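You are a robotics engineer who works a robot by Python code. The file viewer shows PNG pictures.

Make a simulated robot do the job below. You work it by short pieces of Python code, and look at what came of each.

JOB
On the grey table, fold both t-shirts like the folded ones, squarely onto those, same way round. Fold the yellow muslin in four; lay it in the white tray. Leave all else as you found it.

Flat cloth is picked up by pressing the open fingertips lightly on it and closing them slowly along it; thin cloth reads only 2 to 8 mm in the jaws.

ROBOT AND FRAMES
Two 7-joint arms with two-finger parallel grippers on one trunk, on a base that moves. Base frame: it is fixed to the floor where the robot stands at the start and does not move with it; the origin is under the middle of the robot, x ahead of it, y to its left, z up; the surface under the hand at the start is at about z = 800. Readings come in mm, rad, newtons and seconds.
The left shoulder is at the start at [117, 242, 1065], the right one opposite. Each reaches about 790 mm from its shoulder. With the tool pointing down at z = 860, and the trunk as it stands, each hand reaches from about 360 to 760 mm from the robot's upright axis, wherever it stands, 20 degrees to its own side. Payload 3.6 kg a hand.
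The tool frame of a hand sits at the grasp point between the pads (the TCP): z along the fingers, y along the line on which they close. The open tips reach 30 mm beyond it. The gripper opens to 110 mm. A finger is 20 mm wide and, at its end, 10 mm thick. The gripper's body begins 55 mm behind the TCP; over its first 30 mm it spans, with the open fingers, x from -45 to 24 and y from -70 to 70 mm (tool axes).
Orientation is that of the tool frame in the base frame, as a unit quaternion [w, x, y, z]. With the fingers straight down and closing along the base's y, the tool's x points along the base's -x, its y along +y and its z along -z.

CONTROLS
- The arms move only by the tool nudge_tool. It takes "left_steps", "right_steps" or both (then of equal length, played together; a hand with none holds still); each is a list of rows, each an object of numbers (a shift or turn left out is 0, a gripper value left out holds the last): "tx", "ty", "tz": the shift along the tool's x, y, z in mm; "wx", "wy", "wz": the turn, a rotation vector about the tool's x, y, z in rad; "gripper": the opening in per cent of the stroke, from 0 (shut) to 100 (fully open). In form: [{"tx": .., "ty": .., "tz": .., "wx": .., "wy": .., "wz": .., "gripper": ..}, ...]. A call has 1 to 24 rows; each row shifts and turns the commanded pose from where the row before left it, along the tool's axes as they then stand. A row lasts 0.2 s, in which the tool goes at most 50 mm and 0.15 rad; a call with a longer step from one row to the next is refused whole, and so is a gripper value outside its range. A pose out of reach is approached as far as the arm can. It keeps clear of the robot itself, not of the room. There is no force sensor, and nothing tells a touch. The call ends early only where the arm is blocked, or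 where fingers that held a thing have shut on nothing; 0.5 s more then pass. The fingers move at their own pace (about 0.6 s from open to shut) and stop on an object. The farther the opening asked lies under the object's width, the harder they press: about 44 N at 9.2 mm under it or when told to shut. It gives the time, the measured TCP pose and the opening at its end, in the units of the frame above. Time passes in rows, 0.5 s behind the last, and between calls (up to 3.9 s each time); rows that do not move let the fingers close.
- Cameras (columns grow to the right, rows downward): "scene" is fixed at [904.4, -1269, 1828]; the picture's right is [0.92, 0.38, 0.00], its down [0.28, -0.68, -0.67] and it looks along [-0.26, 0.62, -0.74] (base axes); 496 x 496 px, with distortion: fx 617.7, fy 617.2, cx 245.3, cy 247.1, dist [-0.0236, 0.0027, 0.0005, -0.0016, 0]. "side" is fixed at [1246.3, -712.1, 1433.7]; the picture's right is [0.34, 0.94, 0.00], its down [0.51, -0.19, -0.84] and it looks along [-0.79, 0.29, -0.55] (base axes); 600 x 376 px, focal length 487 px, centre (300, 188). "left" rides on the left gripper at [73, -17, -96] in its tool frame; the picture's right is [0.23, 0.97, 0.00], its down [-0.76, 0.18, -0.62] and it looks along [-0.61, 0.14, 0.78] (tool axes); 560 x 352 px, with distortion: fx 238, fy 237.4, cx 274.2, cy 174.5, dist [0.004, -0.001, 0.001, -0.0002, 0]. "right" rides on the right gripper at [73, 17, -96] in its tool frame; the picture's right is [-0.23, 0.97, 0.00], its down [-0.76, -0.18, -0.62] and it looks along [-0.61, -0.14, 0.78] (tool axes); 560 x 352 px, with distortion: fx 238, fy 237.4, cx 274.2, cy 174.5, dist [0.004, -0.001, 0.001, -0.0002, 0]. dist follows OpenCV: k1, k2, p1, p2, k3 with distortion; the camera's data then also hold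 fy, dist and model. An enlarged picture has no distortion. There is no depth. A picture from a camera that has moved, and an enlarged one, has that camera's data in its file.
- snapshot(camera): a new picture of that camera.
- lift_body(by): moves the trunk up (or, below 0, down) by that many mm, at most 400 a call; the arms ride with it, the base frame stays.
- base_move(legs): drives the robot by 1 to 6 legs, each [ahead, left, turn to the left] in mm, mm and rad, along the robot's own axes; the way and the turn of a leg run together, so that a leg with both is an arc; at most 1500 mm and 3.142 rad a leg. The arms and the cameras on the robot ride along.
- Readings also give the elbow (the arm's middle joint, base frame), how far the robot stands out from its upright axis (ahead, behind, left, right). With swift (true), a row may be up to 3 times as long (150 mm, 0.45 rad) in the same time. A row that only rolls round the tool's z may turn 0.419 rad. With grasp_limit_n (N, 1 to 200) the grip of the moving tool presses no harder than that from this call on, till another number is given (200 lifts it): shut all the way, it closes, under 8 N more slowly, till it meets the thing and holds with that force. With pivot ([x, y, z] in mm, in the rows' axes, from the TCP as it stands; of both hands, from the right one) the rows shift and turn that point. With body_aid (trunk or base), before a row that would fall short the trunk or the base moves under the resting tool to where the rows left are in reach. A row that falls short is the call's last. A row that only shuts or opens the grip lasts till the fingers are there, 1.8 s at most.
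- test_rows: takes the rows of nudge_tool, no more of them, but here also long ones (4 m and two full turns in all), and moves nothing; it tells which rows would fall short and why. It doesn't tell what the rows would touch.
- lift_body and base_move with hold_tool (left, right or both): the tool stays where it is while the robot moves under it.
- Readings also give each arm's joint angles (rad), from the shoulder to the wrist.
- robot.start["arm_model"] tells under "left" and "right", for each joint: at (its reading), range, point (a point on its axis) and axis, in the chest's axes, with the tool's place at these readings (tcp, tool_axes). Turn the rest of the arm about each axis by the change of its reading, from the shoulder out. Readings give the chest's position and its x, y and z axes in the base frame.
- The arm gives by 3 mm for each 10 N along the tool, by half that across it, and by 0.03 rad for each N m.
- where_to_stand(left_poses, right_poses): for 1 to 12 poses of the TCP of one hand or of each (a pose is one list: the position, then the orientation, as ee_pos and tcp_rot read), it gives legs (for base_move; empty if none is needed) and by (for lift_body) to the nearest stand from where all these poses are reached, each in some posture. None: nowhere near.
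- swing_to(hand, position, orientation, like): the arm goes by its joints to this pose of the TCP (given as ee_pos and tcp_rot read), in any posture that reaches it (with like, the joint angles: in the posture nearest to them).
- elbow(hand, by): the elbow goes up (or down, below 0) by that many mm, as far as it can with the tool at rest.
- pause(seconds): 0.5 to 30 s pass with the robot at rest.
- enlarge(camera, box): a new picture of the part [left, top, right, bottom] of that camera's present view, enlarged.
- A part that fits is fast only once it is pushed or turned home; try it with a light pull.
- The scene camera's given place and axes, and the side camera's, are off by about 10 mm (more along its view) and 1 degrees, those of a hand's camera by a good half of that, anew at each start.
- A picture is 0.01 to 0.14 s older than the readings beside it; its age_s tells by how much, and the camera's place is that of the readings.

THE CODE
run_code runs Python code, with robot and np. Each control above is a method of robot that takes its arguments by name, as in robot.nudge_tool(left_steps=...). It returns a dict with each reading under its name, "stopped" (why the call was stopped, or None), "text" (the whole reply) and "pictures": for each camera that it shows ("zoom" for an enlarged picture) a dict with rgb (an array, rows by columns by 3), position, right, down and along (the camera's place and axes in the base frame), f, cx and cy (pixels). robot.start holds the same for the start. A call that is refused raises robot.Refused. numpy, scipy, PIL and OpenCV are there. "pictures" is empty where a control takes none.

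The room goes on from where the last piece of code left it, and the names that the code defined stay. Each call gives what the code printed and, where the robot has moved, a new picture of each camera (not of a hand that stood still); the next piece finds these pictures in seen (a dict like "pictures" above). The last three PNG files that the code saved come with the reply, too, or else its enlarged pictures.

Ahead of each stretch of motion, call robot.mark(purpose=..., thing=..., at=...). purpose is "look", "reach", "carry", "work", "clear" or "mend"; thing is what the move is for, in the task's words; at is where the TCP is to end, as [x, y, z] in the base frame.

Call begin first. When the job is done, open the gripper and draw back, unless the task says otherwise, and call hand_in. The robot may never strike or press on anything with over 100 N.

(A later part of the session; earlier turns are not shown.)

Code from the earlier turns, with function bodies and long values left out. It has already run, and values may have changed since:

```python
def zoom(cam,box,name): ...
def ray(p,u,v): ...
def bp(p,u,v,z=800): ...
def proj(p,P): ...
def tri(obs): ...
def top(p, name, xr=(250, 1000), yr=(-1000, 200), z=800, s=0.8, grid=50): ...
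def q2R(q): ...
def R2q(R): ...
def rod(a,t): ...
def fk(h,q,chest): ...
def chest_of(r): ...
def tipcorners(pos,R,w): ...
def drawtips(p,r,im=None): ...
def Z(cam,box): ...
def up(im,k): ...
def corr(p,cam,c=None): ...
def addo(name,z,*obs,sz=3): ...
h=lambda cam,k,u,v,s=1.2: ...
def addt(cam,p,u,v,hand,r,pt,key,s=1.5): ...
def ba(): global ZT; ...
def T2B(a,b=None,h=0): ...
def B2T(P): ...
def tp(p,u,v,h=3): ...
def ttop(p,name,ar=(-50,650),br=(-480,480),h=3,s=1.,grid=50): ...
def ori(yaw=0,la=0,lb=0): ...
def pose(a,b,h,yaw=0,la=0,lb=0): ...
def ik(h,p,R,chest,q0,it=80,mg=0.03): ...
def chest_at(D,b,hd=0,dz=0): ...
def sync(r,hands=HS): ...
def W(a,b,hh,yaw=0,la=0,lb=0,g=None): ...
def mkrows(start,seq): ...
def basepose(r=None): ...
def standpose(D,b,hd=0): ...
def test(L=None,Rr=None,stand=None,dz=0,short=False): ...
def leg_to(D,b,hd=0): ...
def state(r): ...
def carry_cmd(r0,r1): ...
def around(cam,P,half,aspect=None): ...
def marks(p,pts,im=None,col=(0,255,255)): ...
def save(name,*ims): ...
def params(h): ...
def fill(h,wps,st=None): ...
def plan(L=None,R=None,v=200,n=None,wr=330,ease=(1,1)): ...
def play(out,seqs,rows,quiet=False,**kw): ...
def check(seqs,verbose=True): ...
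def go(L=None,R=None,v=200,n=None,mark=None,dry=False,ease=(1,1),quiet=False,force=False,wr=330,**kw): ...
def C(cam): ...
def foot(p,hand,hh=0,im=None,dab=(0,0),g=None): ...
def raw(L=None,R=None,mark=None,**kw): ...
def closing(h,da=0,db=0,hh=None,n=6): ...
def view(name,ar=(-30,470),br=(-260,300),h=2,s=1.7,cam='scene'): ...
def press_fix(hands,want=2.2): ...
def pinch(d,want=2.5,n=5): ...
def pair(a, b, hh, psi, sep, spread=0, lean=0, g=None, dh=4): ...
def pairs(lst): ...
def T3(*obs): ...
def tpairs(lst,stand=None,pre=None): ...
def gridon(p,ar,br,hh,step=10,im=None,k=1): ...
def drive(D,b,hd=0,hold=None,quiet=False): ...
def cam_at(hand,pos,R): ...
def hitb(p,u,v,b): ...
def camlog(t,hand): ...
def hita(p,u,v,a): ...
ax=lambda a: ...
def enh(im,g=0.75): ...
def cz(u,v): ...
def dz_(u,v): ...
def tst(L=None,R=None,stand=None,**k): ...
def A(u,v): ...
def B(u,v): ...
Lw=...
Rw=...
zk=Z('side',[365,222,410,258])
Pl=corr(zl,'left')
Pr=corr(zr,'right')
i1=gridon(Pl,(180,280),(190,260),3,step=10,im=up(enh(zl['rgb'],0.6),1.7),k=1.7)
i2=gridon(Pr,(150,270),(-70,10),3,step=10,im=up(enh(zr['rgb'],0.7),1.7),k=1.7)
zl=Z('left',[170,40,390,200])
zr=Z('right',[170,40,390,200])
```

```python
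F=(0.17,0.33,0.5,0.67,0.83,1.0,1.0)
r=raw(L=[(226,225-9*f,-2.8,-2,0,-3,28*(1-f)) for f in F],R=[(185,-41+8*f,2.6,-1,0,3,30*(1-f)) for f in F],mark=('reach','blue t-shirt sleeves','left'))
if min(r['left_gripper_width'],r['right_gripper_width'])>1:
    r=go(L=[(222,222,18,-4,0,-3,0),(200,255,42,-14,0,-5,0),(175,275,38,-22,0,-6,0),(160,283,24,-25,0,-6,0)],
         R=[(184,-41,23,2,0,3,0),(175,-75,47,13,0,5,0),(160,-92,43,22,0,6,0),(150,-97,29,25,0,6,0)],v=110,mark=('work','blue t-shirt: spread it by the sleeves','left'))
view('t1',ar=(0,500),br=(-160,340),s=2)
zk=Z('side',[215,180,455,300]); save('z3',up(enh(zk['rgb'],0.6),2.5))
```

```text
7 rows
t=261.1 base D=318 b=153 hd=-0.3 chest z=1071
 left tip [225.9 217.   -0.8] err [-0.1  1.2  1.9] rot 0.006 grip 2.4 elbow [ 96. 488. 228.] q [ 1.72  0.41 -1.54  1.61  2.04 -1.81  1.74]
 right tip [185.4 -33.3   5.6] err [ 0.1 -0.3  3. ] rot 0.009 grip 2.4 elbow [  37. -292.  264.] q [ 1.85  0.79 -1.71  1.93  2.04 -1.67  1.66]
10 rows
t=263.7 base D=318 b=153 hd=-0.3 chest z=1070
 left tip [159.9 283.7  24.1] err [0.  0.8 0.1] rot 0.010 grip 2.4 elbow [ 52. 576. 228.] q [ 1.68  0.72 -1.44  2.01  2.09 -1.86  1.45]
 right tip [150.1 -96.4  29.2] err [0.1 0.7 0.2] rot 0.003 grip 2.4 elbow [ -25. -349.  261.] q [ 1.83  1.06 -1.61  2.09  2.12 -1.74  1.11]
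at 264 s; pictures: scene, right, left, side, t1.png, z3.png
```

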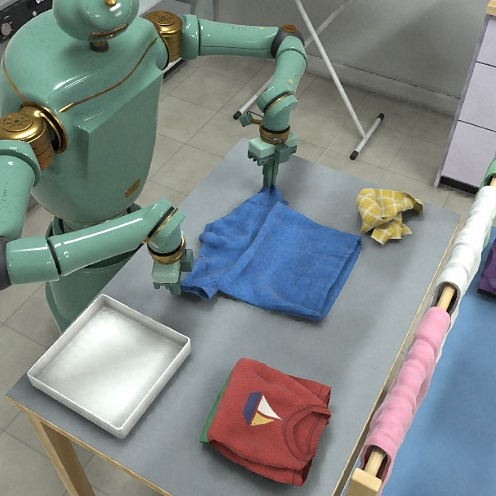

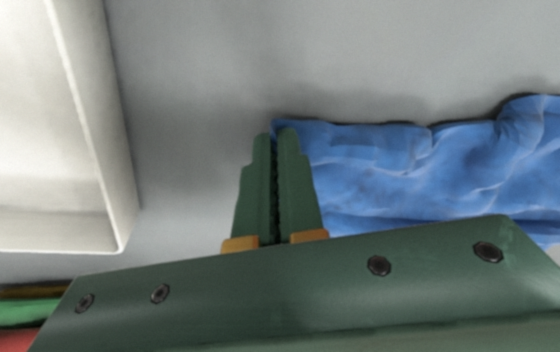

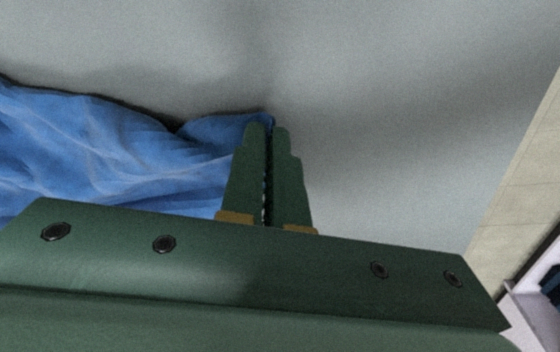

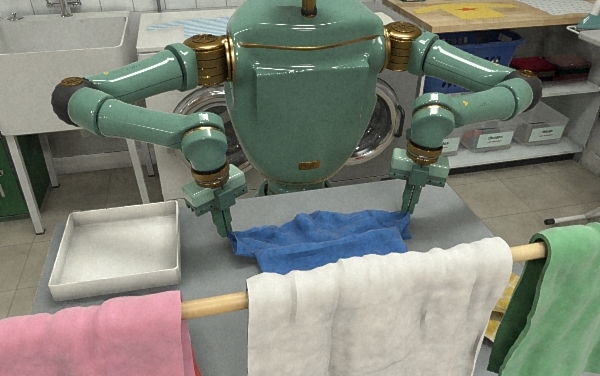

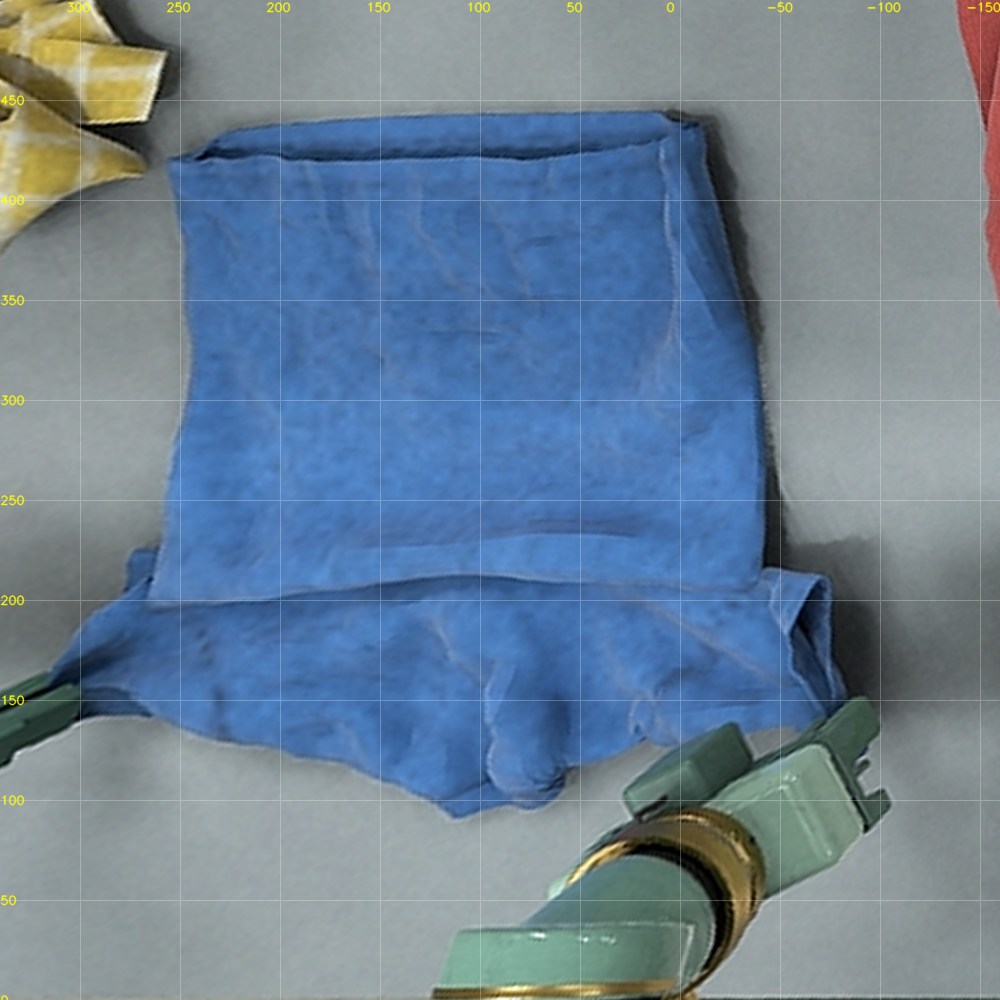

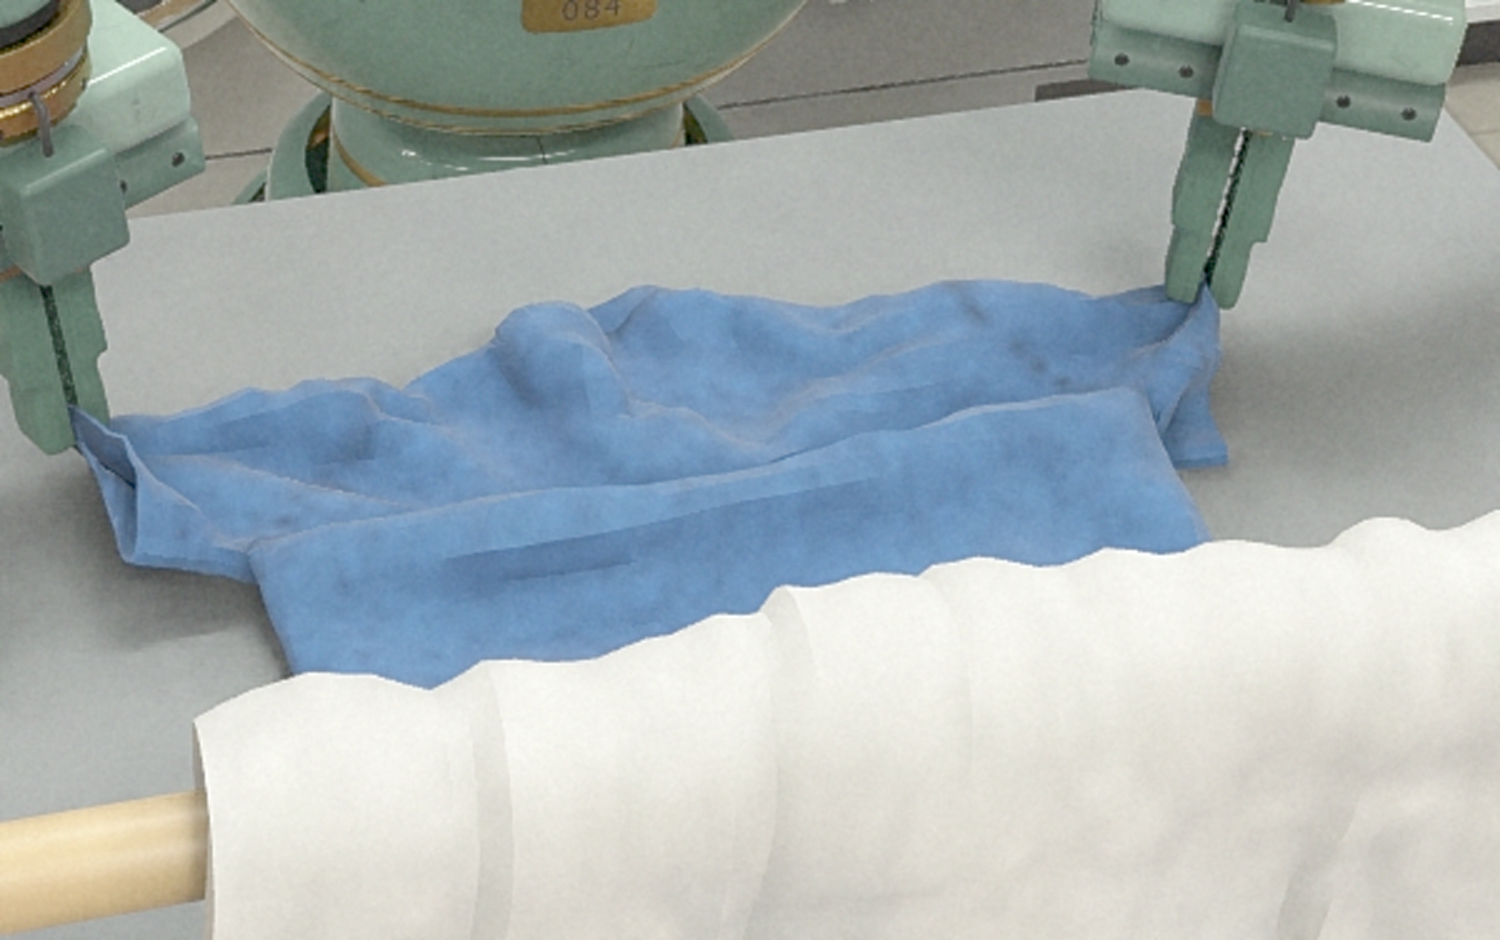

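```python
r=go(L=[(162,300,24,-27,0,-6,0),(165,316,12,-28,0,-6,0)],R=[(156,-102,29,27,0,6,0),(163,-107,17,28,0,6,0)],v=60,mark=('work','blue t-shirt: spread it by the sleeves','left'))
view('t1',ar=(0,500),br=(-160,340),s=2)
zk=Z('side',[215,180,455,300]); save('z3',up(enh(zk['rgb'],0.6),2.5))
```

```text
5 rows
t=265.4 base D=318 b=153 hd=-0.3 chest z=1070
 left tip [164.7 315.9  11.5] err [-0.3 -0.  -0.5] rot 0.004 grip 2.4 elbow [ 34. 596. 218.] q [ 1.63  0.8  -1.42  2.02  2.06 -1.85  1.3 ]
 right tip [ 163.5 -106.7   17.1] err [0.5 0.3 0.1] rot 0.004 grip 2.4 elbow [ -25. -349.  254.] q [ 1.78  1.06 -1.59  2.02  2.09 -1.71  0.99]
at 266 s; pictures: scene, right, left, side, t1.png, z3.png
```

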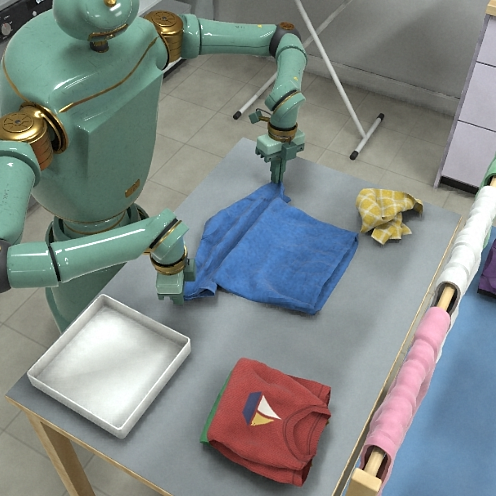

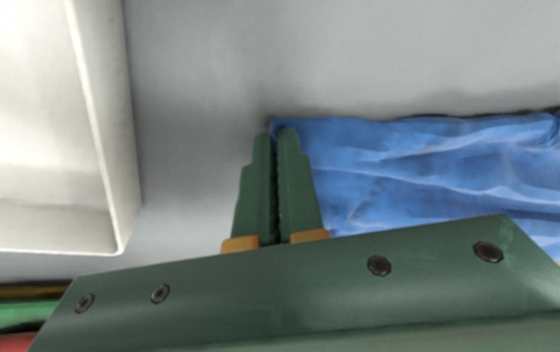

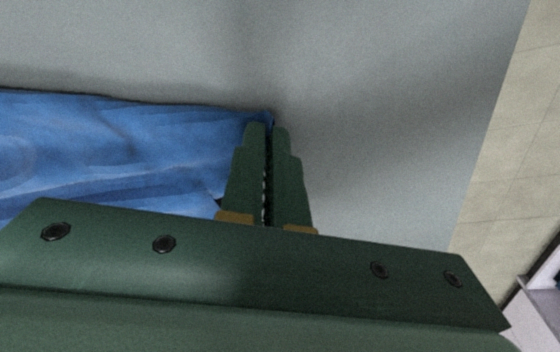

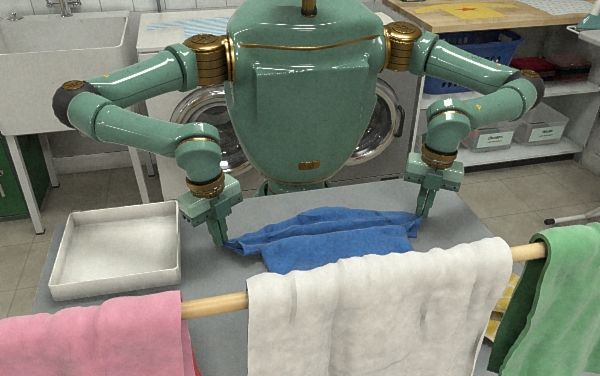

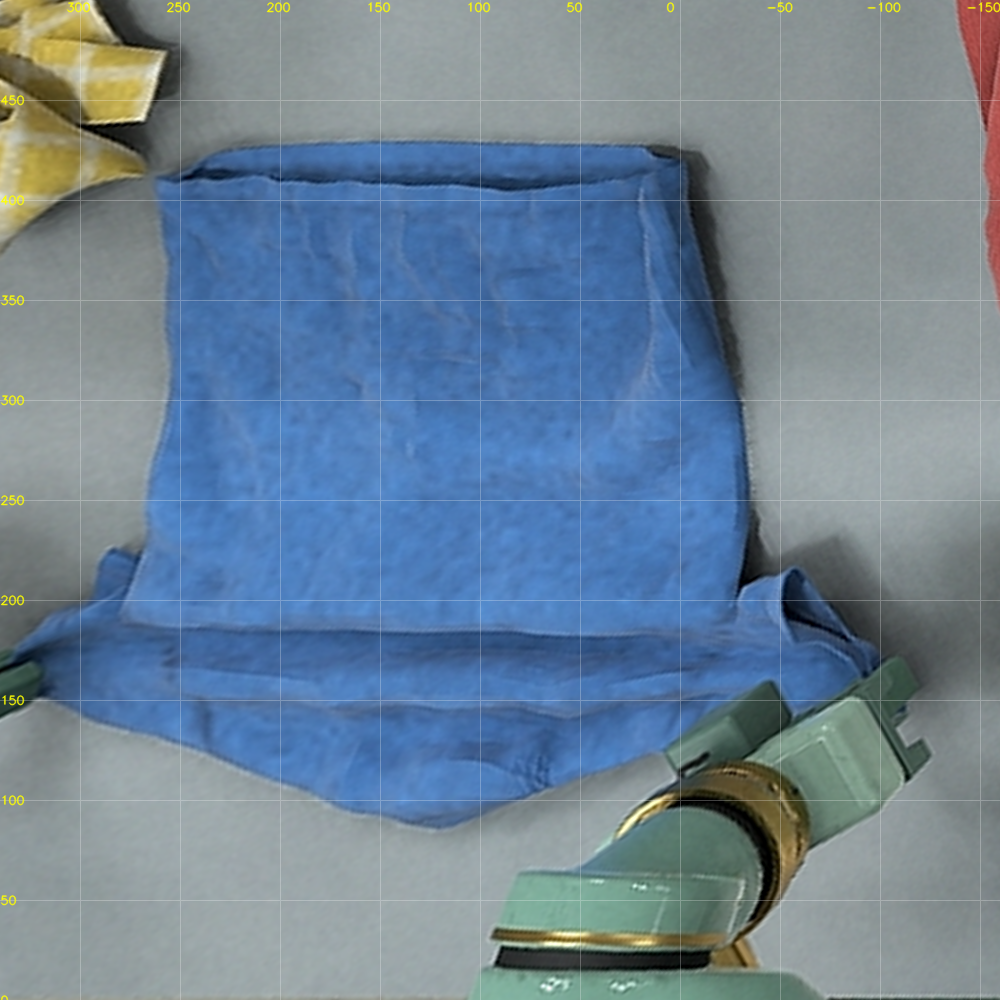

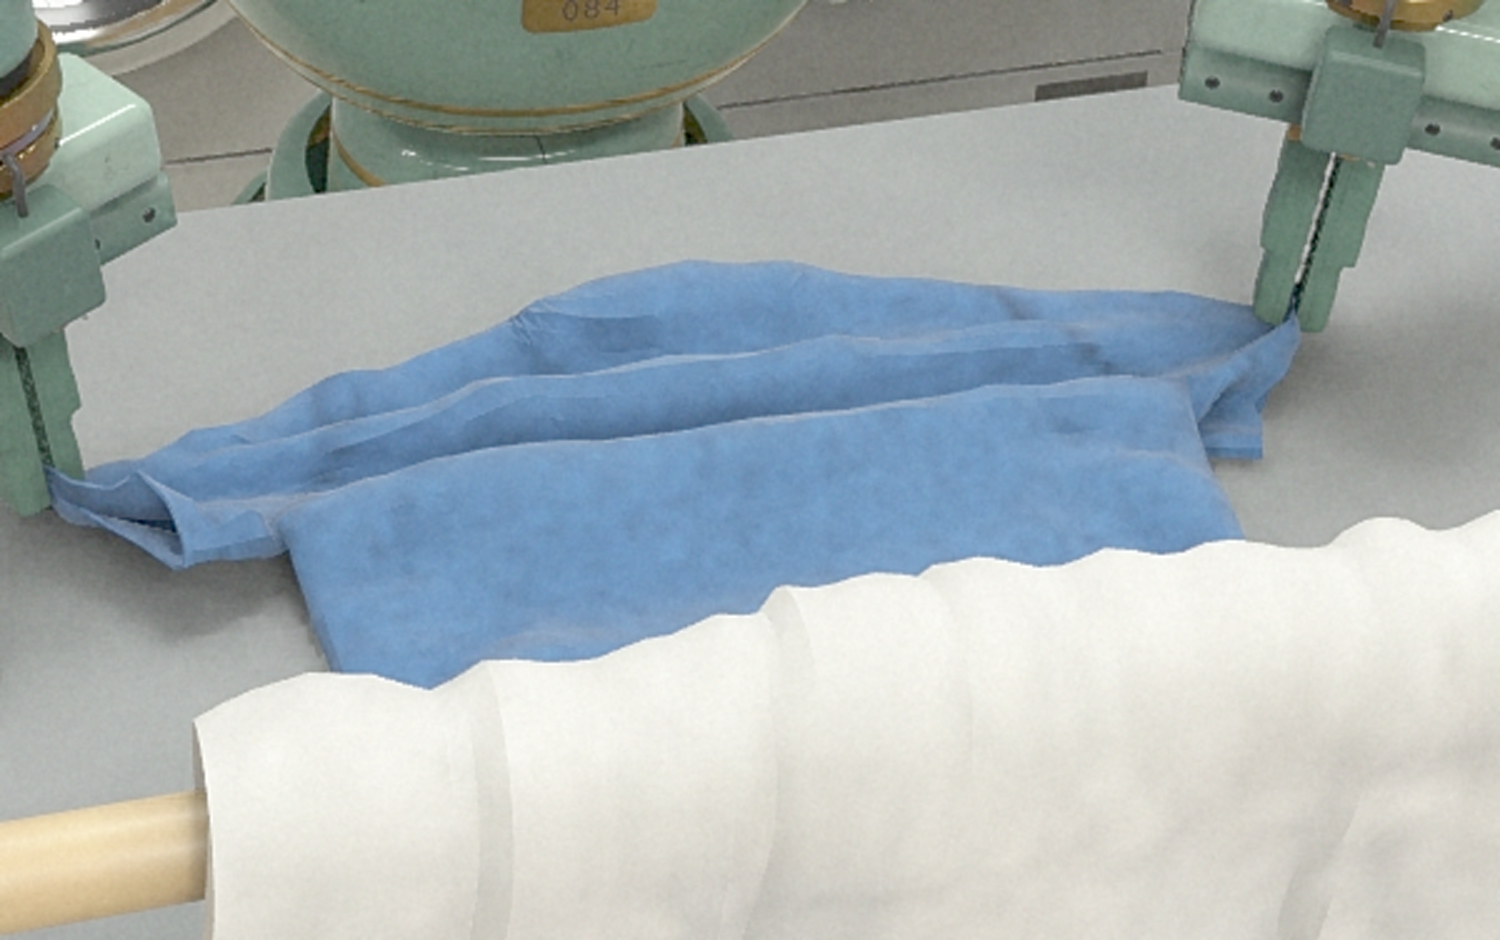

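```python
Lw=[(165,318,12,-28,0,-6,20),(162,318,35,-32,0,-5,28),(140,280,72,-70,0,-2,30),(124,240,52,-108,2,-1,30)]
Rw=[(163,-109,17,28,0,6,20),(160,-108,40,32,0,5,28),(142,-62,77,70,0,2,30),(126,-14,57,108,2,1,30)]
r=go(L=Lw,R=Rw,v=150,mark=('reach','blue t-shirt shoulders','left'))
zl=Z('left',[130,10,430,220]); zr=Z('right',[130,10,430,220]);Pl=corr(zl,'left');Pr=corr(zr,'right')
i1=gridon(Pl,(80,200),(150,330),3,step=10,im=up(enh(zl['rgb'],0.6),1.7),k=1.7)
i2=gridon(Pr,(80,200),(-110,70),3,step=10,im=up(enh(zr['rgb'],0.7),1.7),k=1.7)
save('z2',i1,i2)
view('t1',ar=(0,500),br=(-160,340),s=2)
zk=Z('side',[215,180,455,300]); save('z3',up(enh(zk['rgb'],0.6),2.5))
```

```text
18 rows
t=270.2 base D=318 b=153 hd=-0.3 chest z=1070
 left tip [124.5 241.2  51.4] err [ 0.5  1.1 -0.6] rot 0.003 grip 30.4 elbow [ 79. 525. 212.] q [ 1.63  0.53 -1.31  2.1   2.23 -2.22  0.44]
 right tip [126.6 -13.5  57.2] err [0.5 0.5 0.2] rot 0.005 grip 30.4 elbow [  36. -293.  252.] q [ 1.78  0.79 -1.45  2.18  2.2  -2.    0.15]
at 270 s; pictures: scene, right, left, side, z2.png, t1.png, z3.png
```

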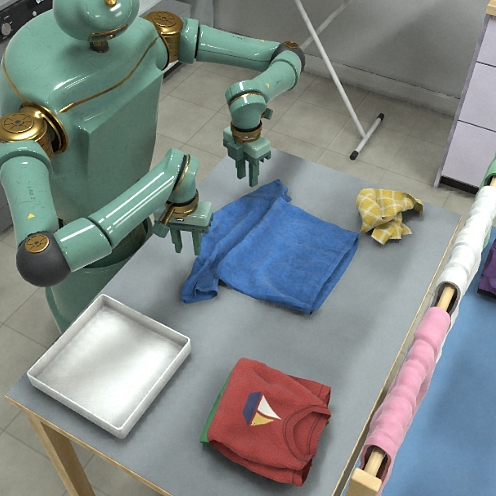

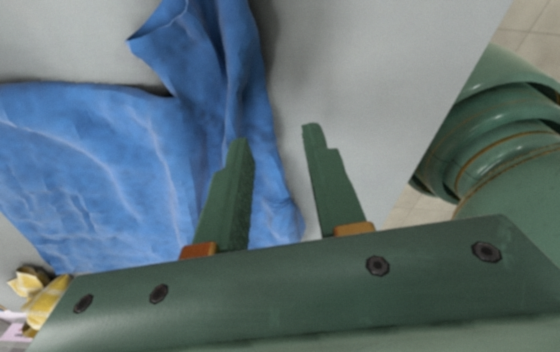

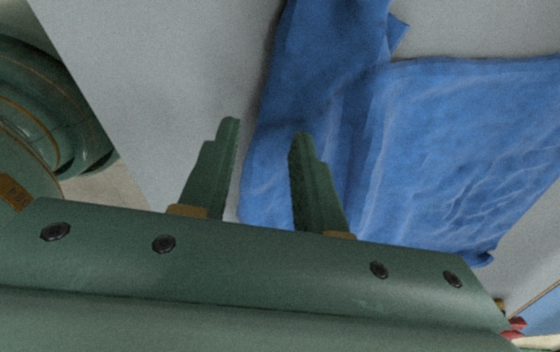

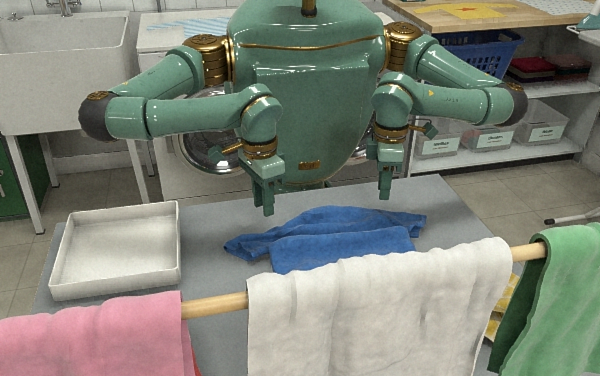

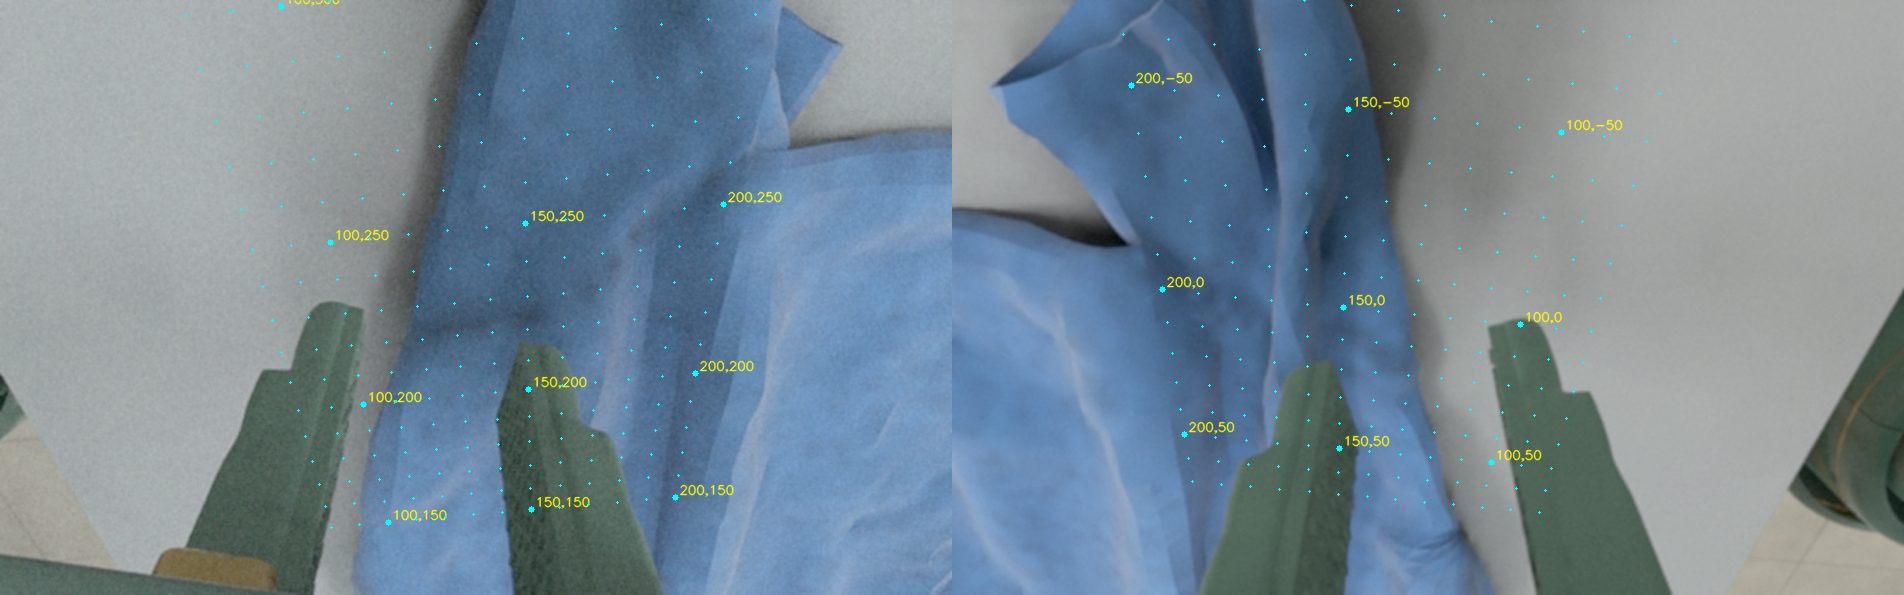

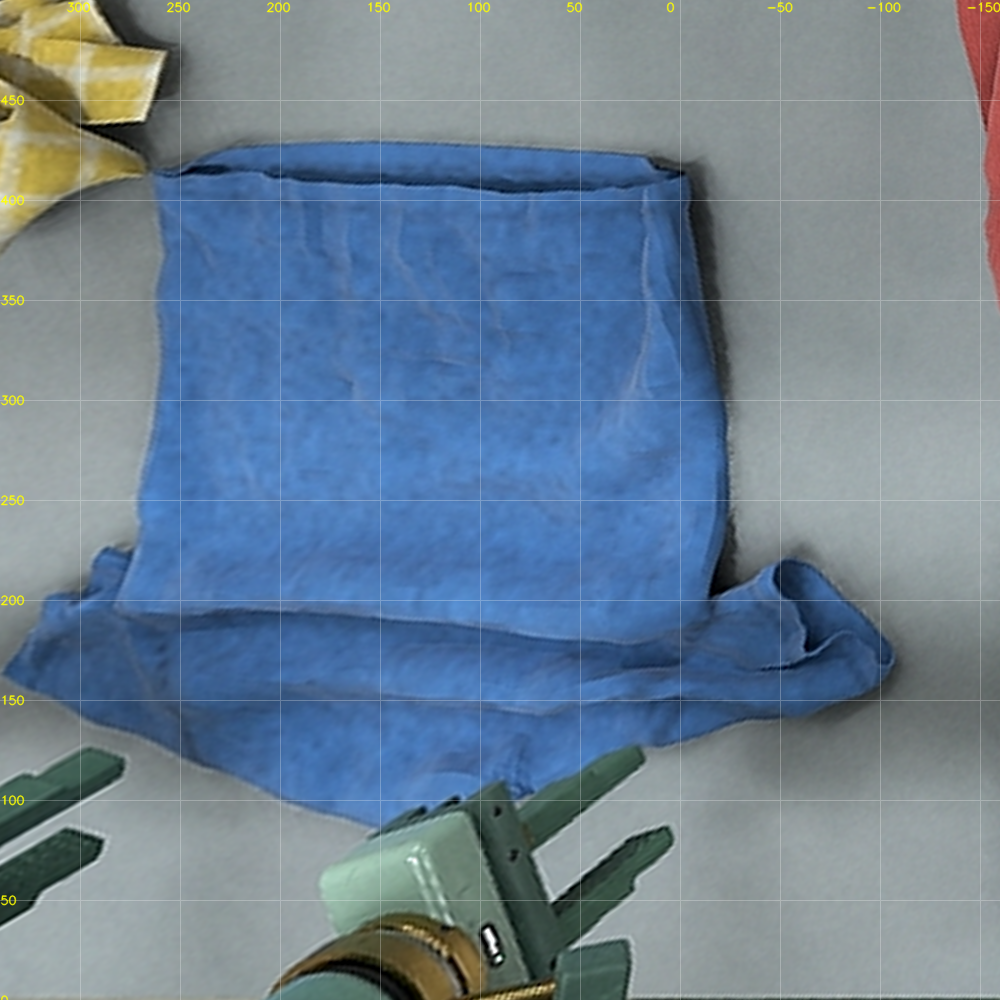

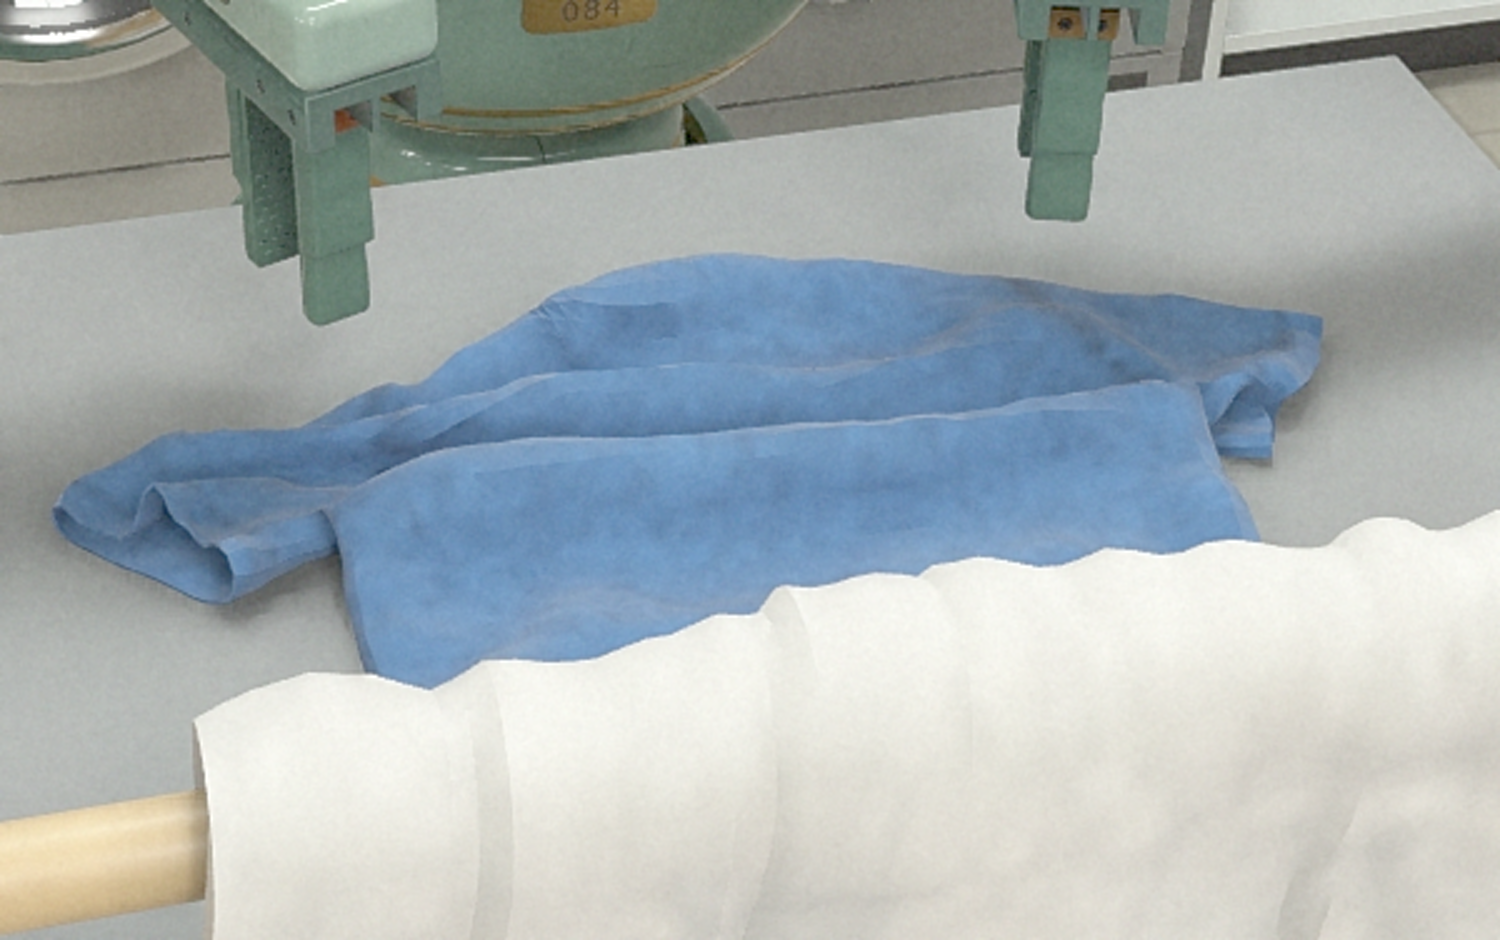

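```python
r=go(L=[(126,230,25,-108,3,-1,30),(127,226,-2.5,-108,3,-1,30)],R=[(133,7,30,108,3,1,30),(136,13,2.5,108,3,1,30)],v=100,mark=('reach','blue t-shirt shoulders','left'))
zl=Z('left',[170,40,390,200]); zr=Z('right',[170,40,390,200])
save('z2',up(enh(zl['rgb'],0.6),1.6),up(enh(zr['rgb'],0.7),1.6))
```

```text
5 rows
t=271.6 base D=318 b=153 hd=-0.3 chest z=1070
 left tip [126.8 227.3  -0.9] err [-0.1  1.4  1.6] rot 0.004 grip 30.8 elbow [ 72. 512. 166.] q [ 1.46  0.49 -1.32  2.06  2.03 -2.2   0.39]
 right tip [136.5  14.    4.2] err [0.3 0.9 1.6] rot 0.007 grip 30.4 elbow [  50. -270.  215.] q [ 1.64  0.7  -1.48  2.12  1.99 -1.93  0.15]
at 272 s; pictures: scene, right, left, side, z2.png
```

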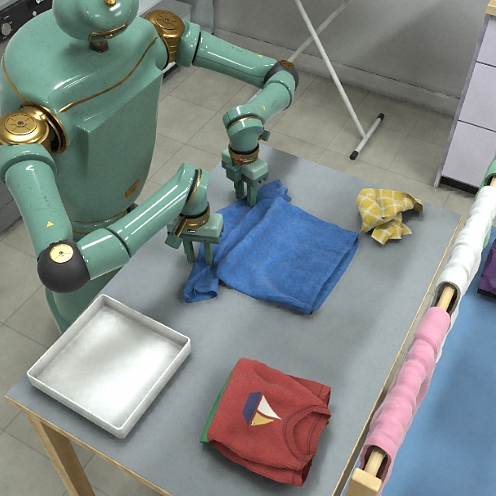

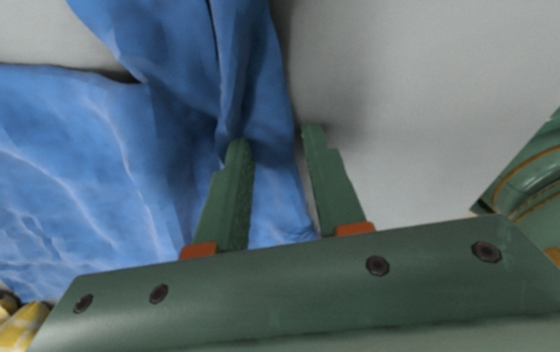

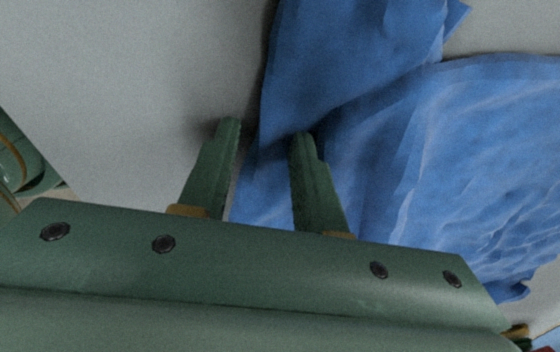

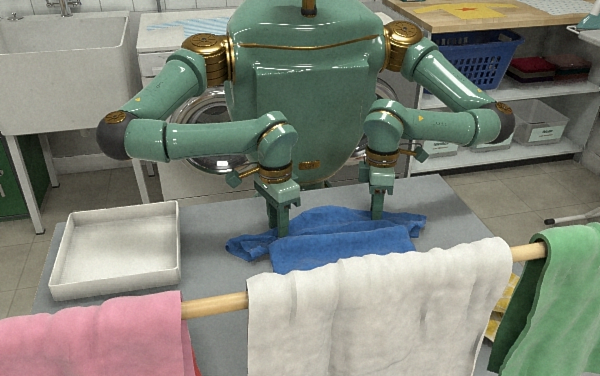

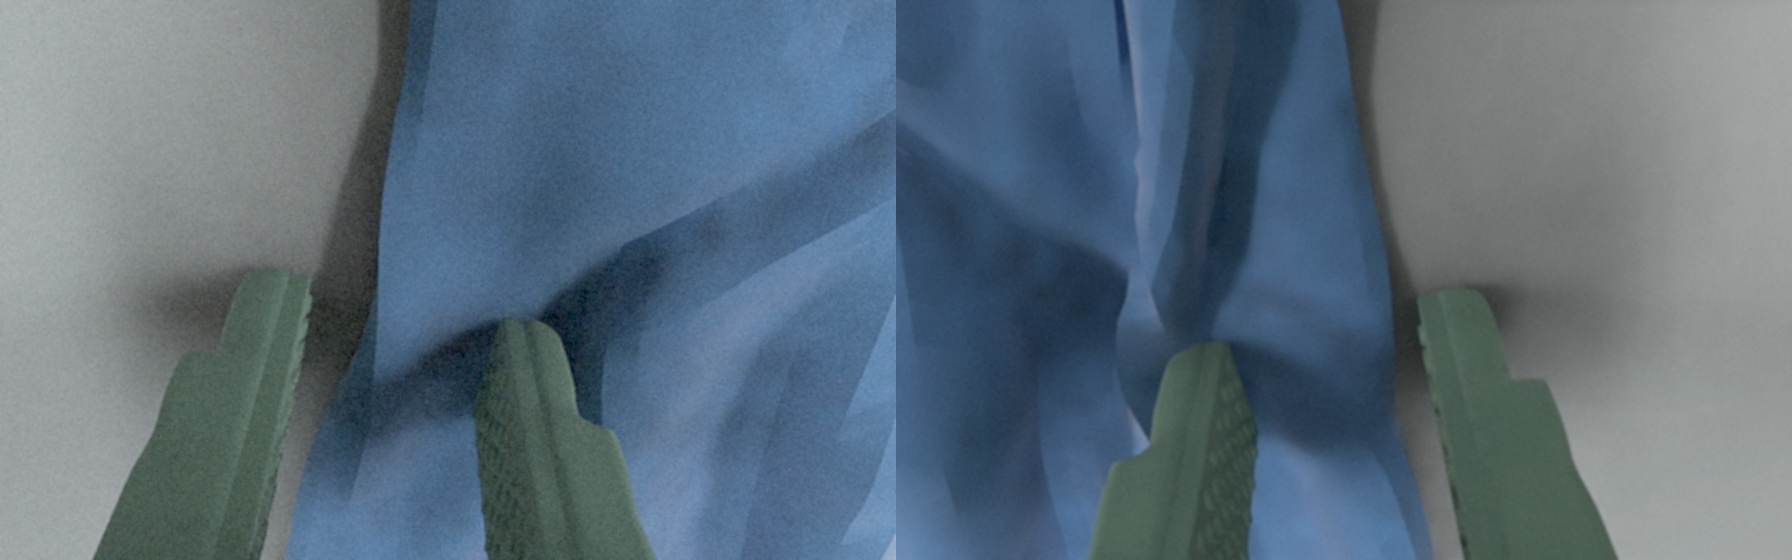

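```python
r=raw(L=[(127+4*f,226-1.3*f,-3,-108,3,-1,30*(1-f)) for f in F],R=[(136+3*f,13+1*f,1.8,108,3,1,30*(1-f)) for f in F],mark=('reach','blue t-shirt shoulders','left'))
if min(r['left_gripper_width'],r['right_gripper_width'])>1:
    r=go(L=[(128,226,25,-107,5,0,0),(112,229,62,-104,10,0,0),(90,231,70,-102,12,0,0)],
         R=[(134,13,30,107,5,0,0),(114,12,67,104,10,0,0),(90,12,75,102,12,0,0)],v=110,mark=('work','blue t-shirt: draw it straight by the shoulders','left'))
view('t1',ar=(0,500),br=(-160,340),s=2)
zk=Z('side',[215,160,455,290]); save('z3',up(enh(zk['rgb'],0.6),2.5))
```

```text
7 rows
t=274.6 base D=318 b=153 hd=-0.3 chest z=1070
 left tip [130.6 226.1  -0.6] err [-0.4  1.6  2.4] rot 0.005 grip 2.4 elbow [ 72. 511. 165.] q [ 1.46  0.48 -1.31  2.05  2.02 -2.2   0.38]
 right tip [139.3  14.9   4.9] err [0. 1. 3.] rot 0.011 grip 2.4 elbow [  51. -269.  217.] q [ 1.64  0.69 -1.48  2.12  1.99 -1.94  0.15]
7 rows
t=276.4 base D=318 b=153 hd=-0.3 chest z=1070
 left tip [ 90.6 232.5  70. ] err [ 0.6  1.6 -0. ] rot 0.005 grip 2.4 elbow [ 87. 517. 242.] q [ 1.75  0.5  -1.4   2.33  2.16 -2.2   0.78]
 right tip [89.8 12.2 75.3] err [-0.2  0.   0.3] rot 0.006 grip 2.4 elbow [  49. -278.  276.] q [ 1.88  0.73 -1.5   2.42  2.11 -2.    0.56]
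at 277 s; pictures: scene, right, left, side, t1.png, z3.png
```

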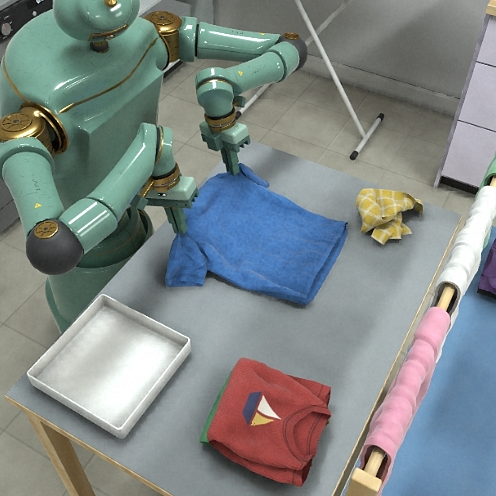

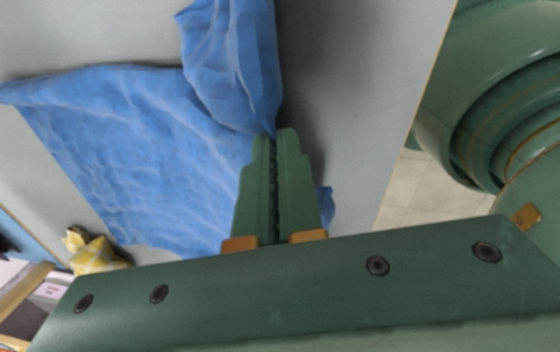

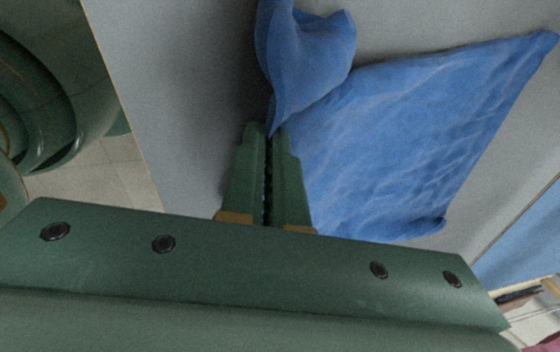

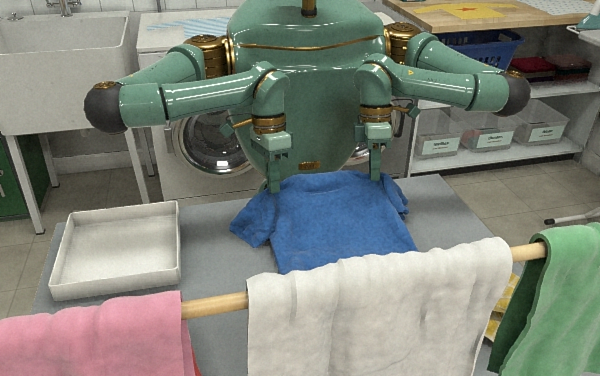

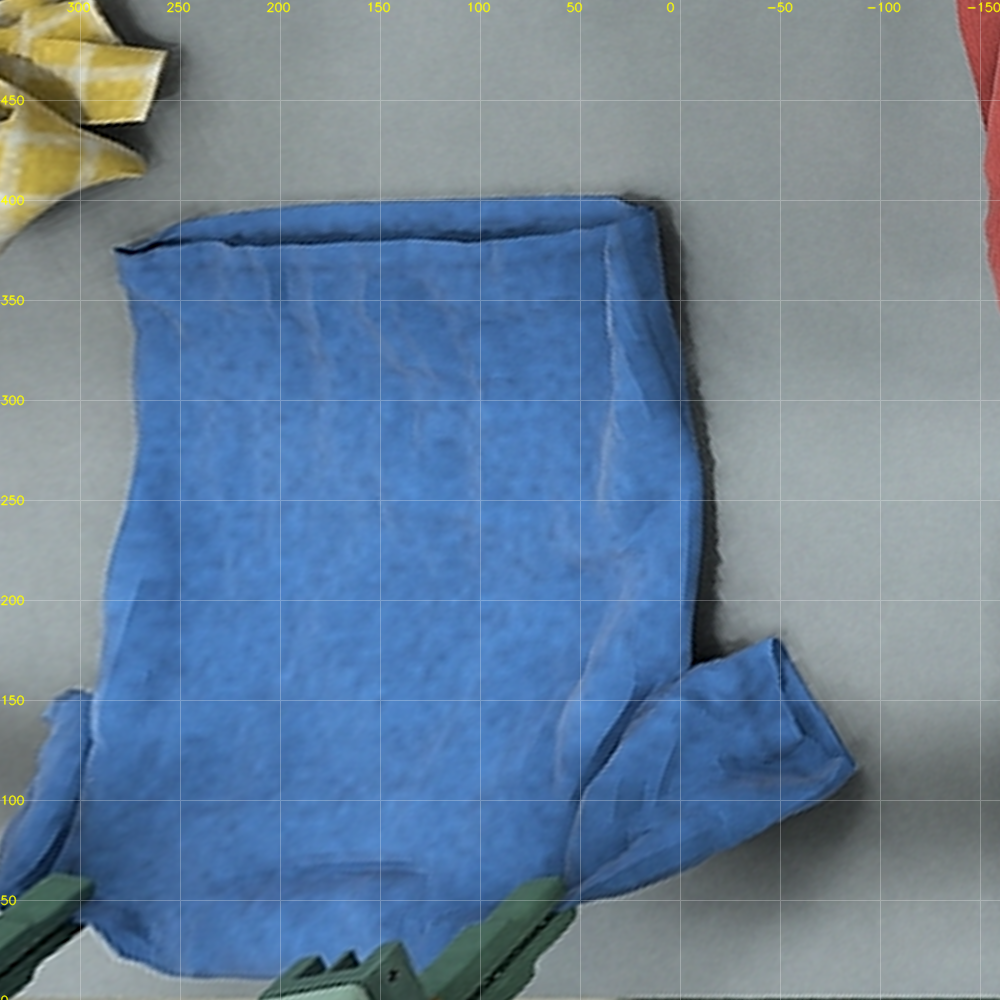

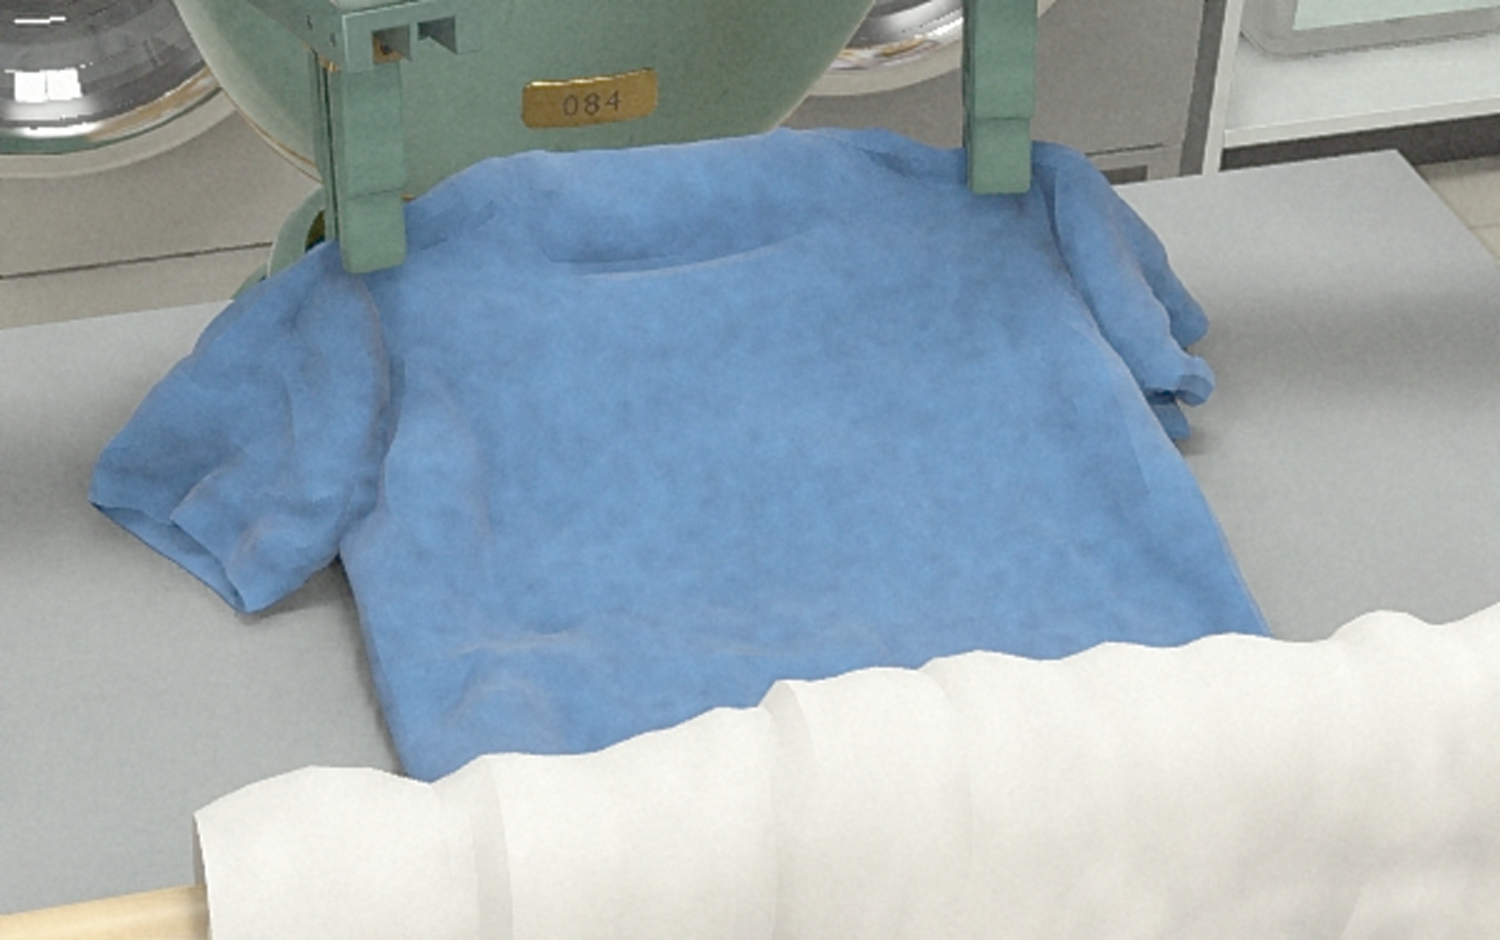

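```python
zm=Z('scene',[150,140,290,300]); zr=Z('right',[220,90,400,240])
save('z1',up(enh(zm['rgb'],0.7),1.8),up(enh(zr['rgb'],0.7),1.6))
Pr=corr(zr,'right')
```

```text
at 277 s; pictures: z1.png
```

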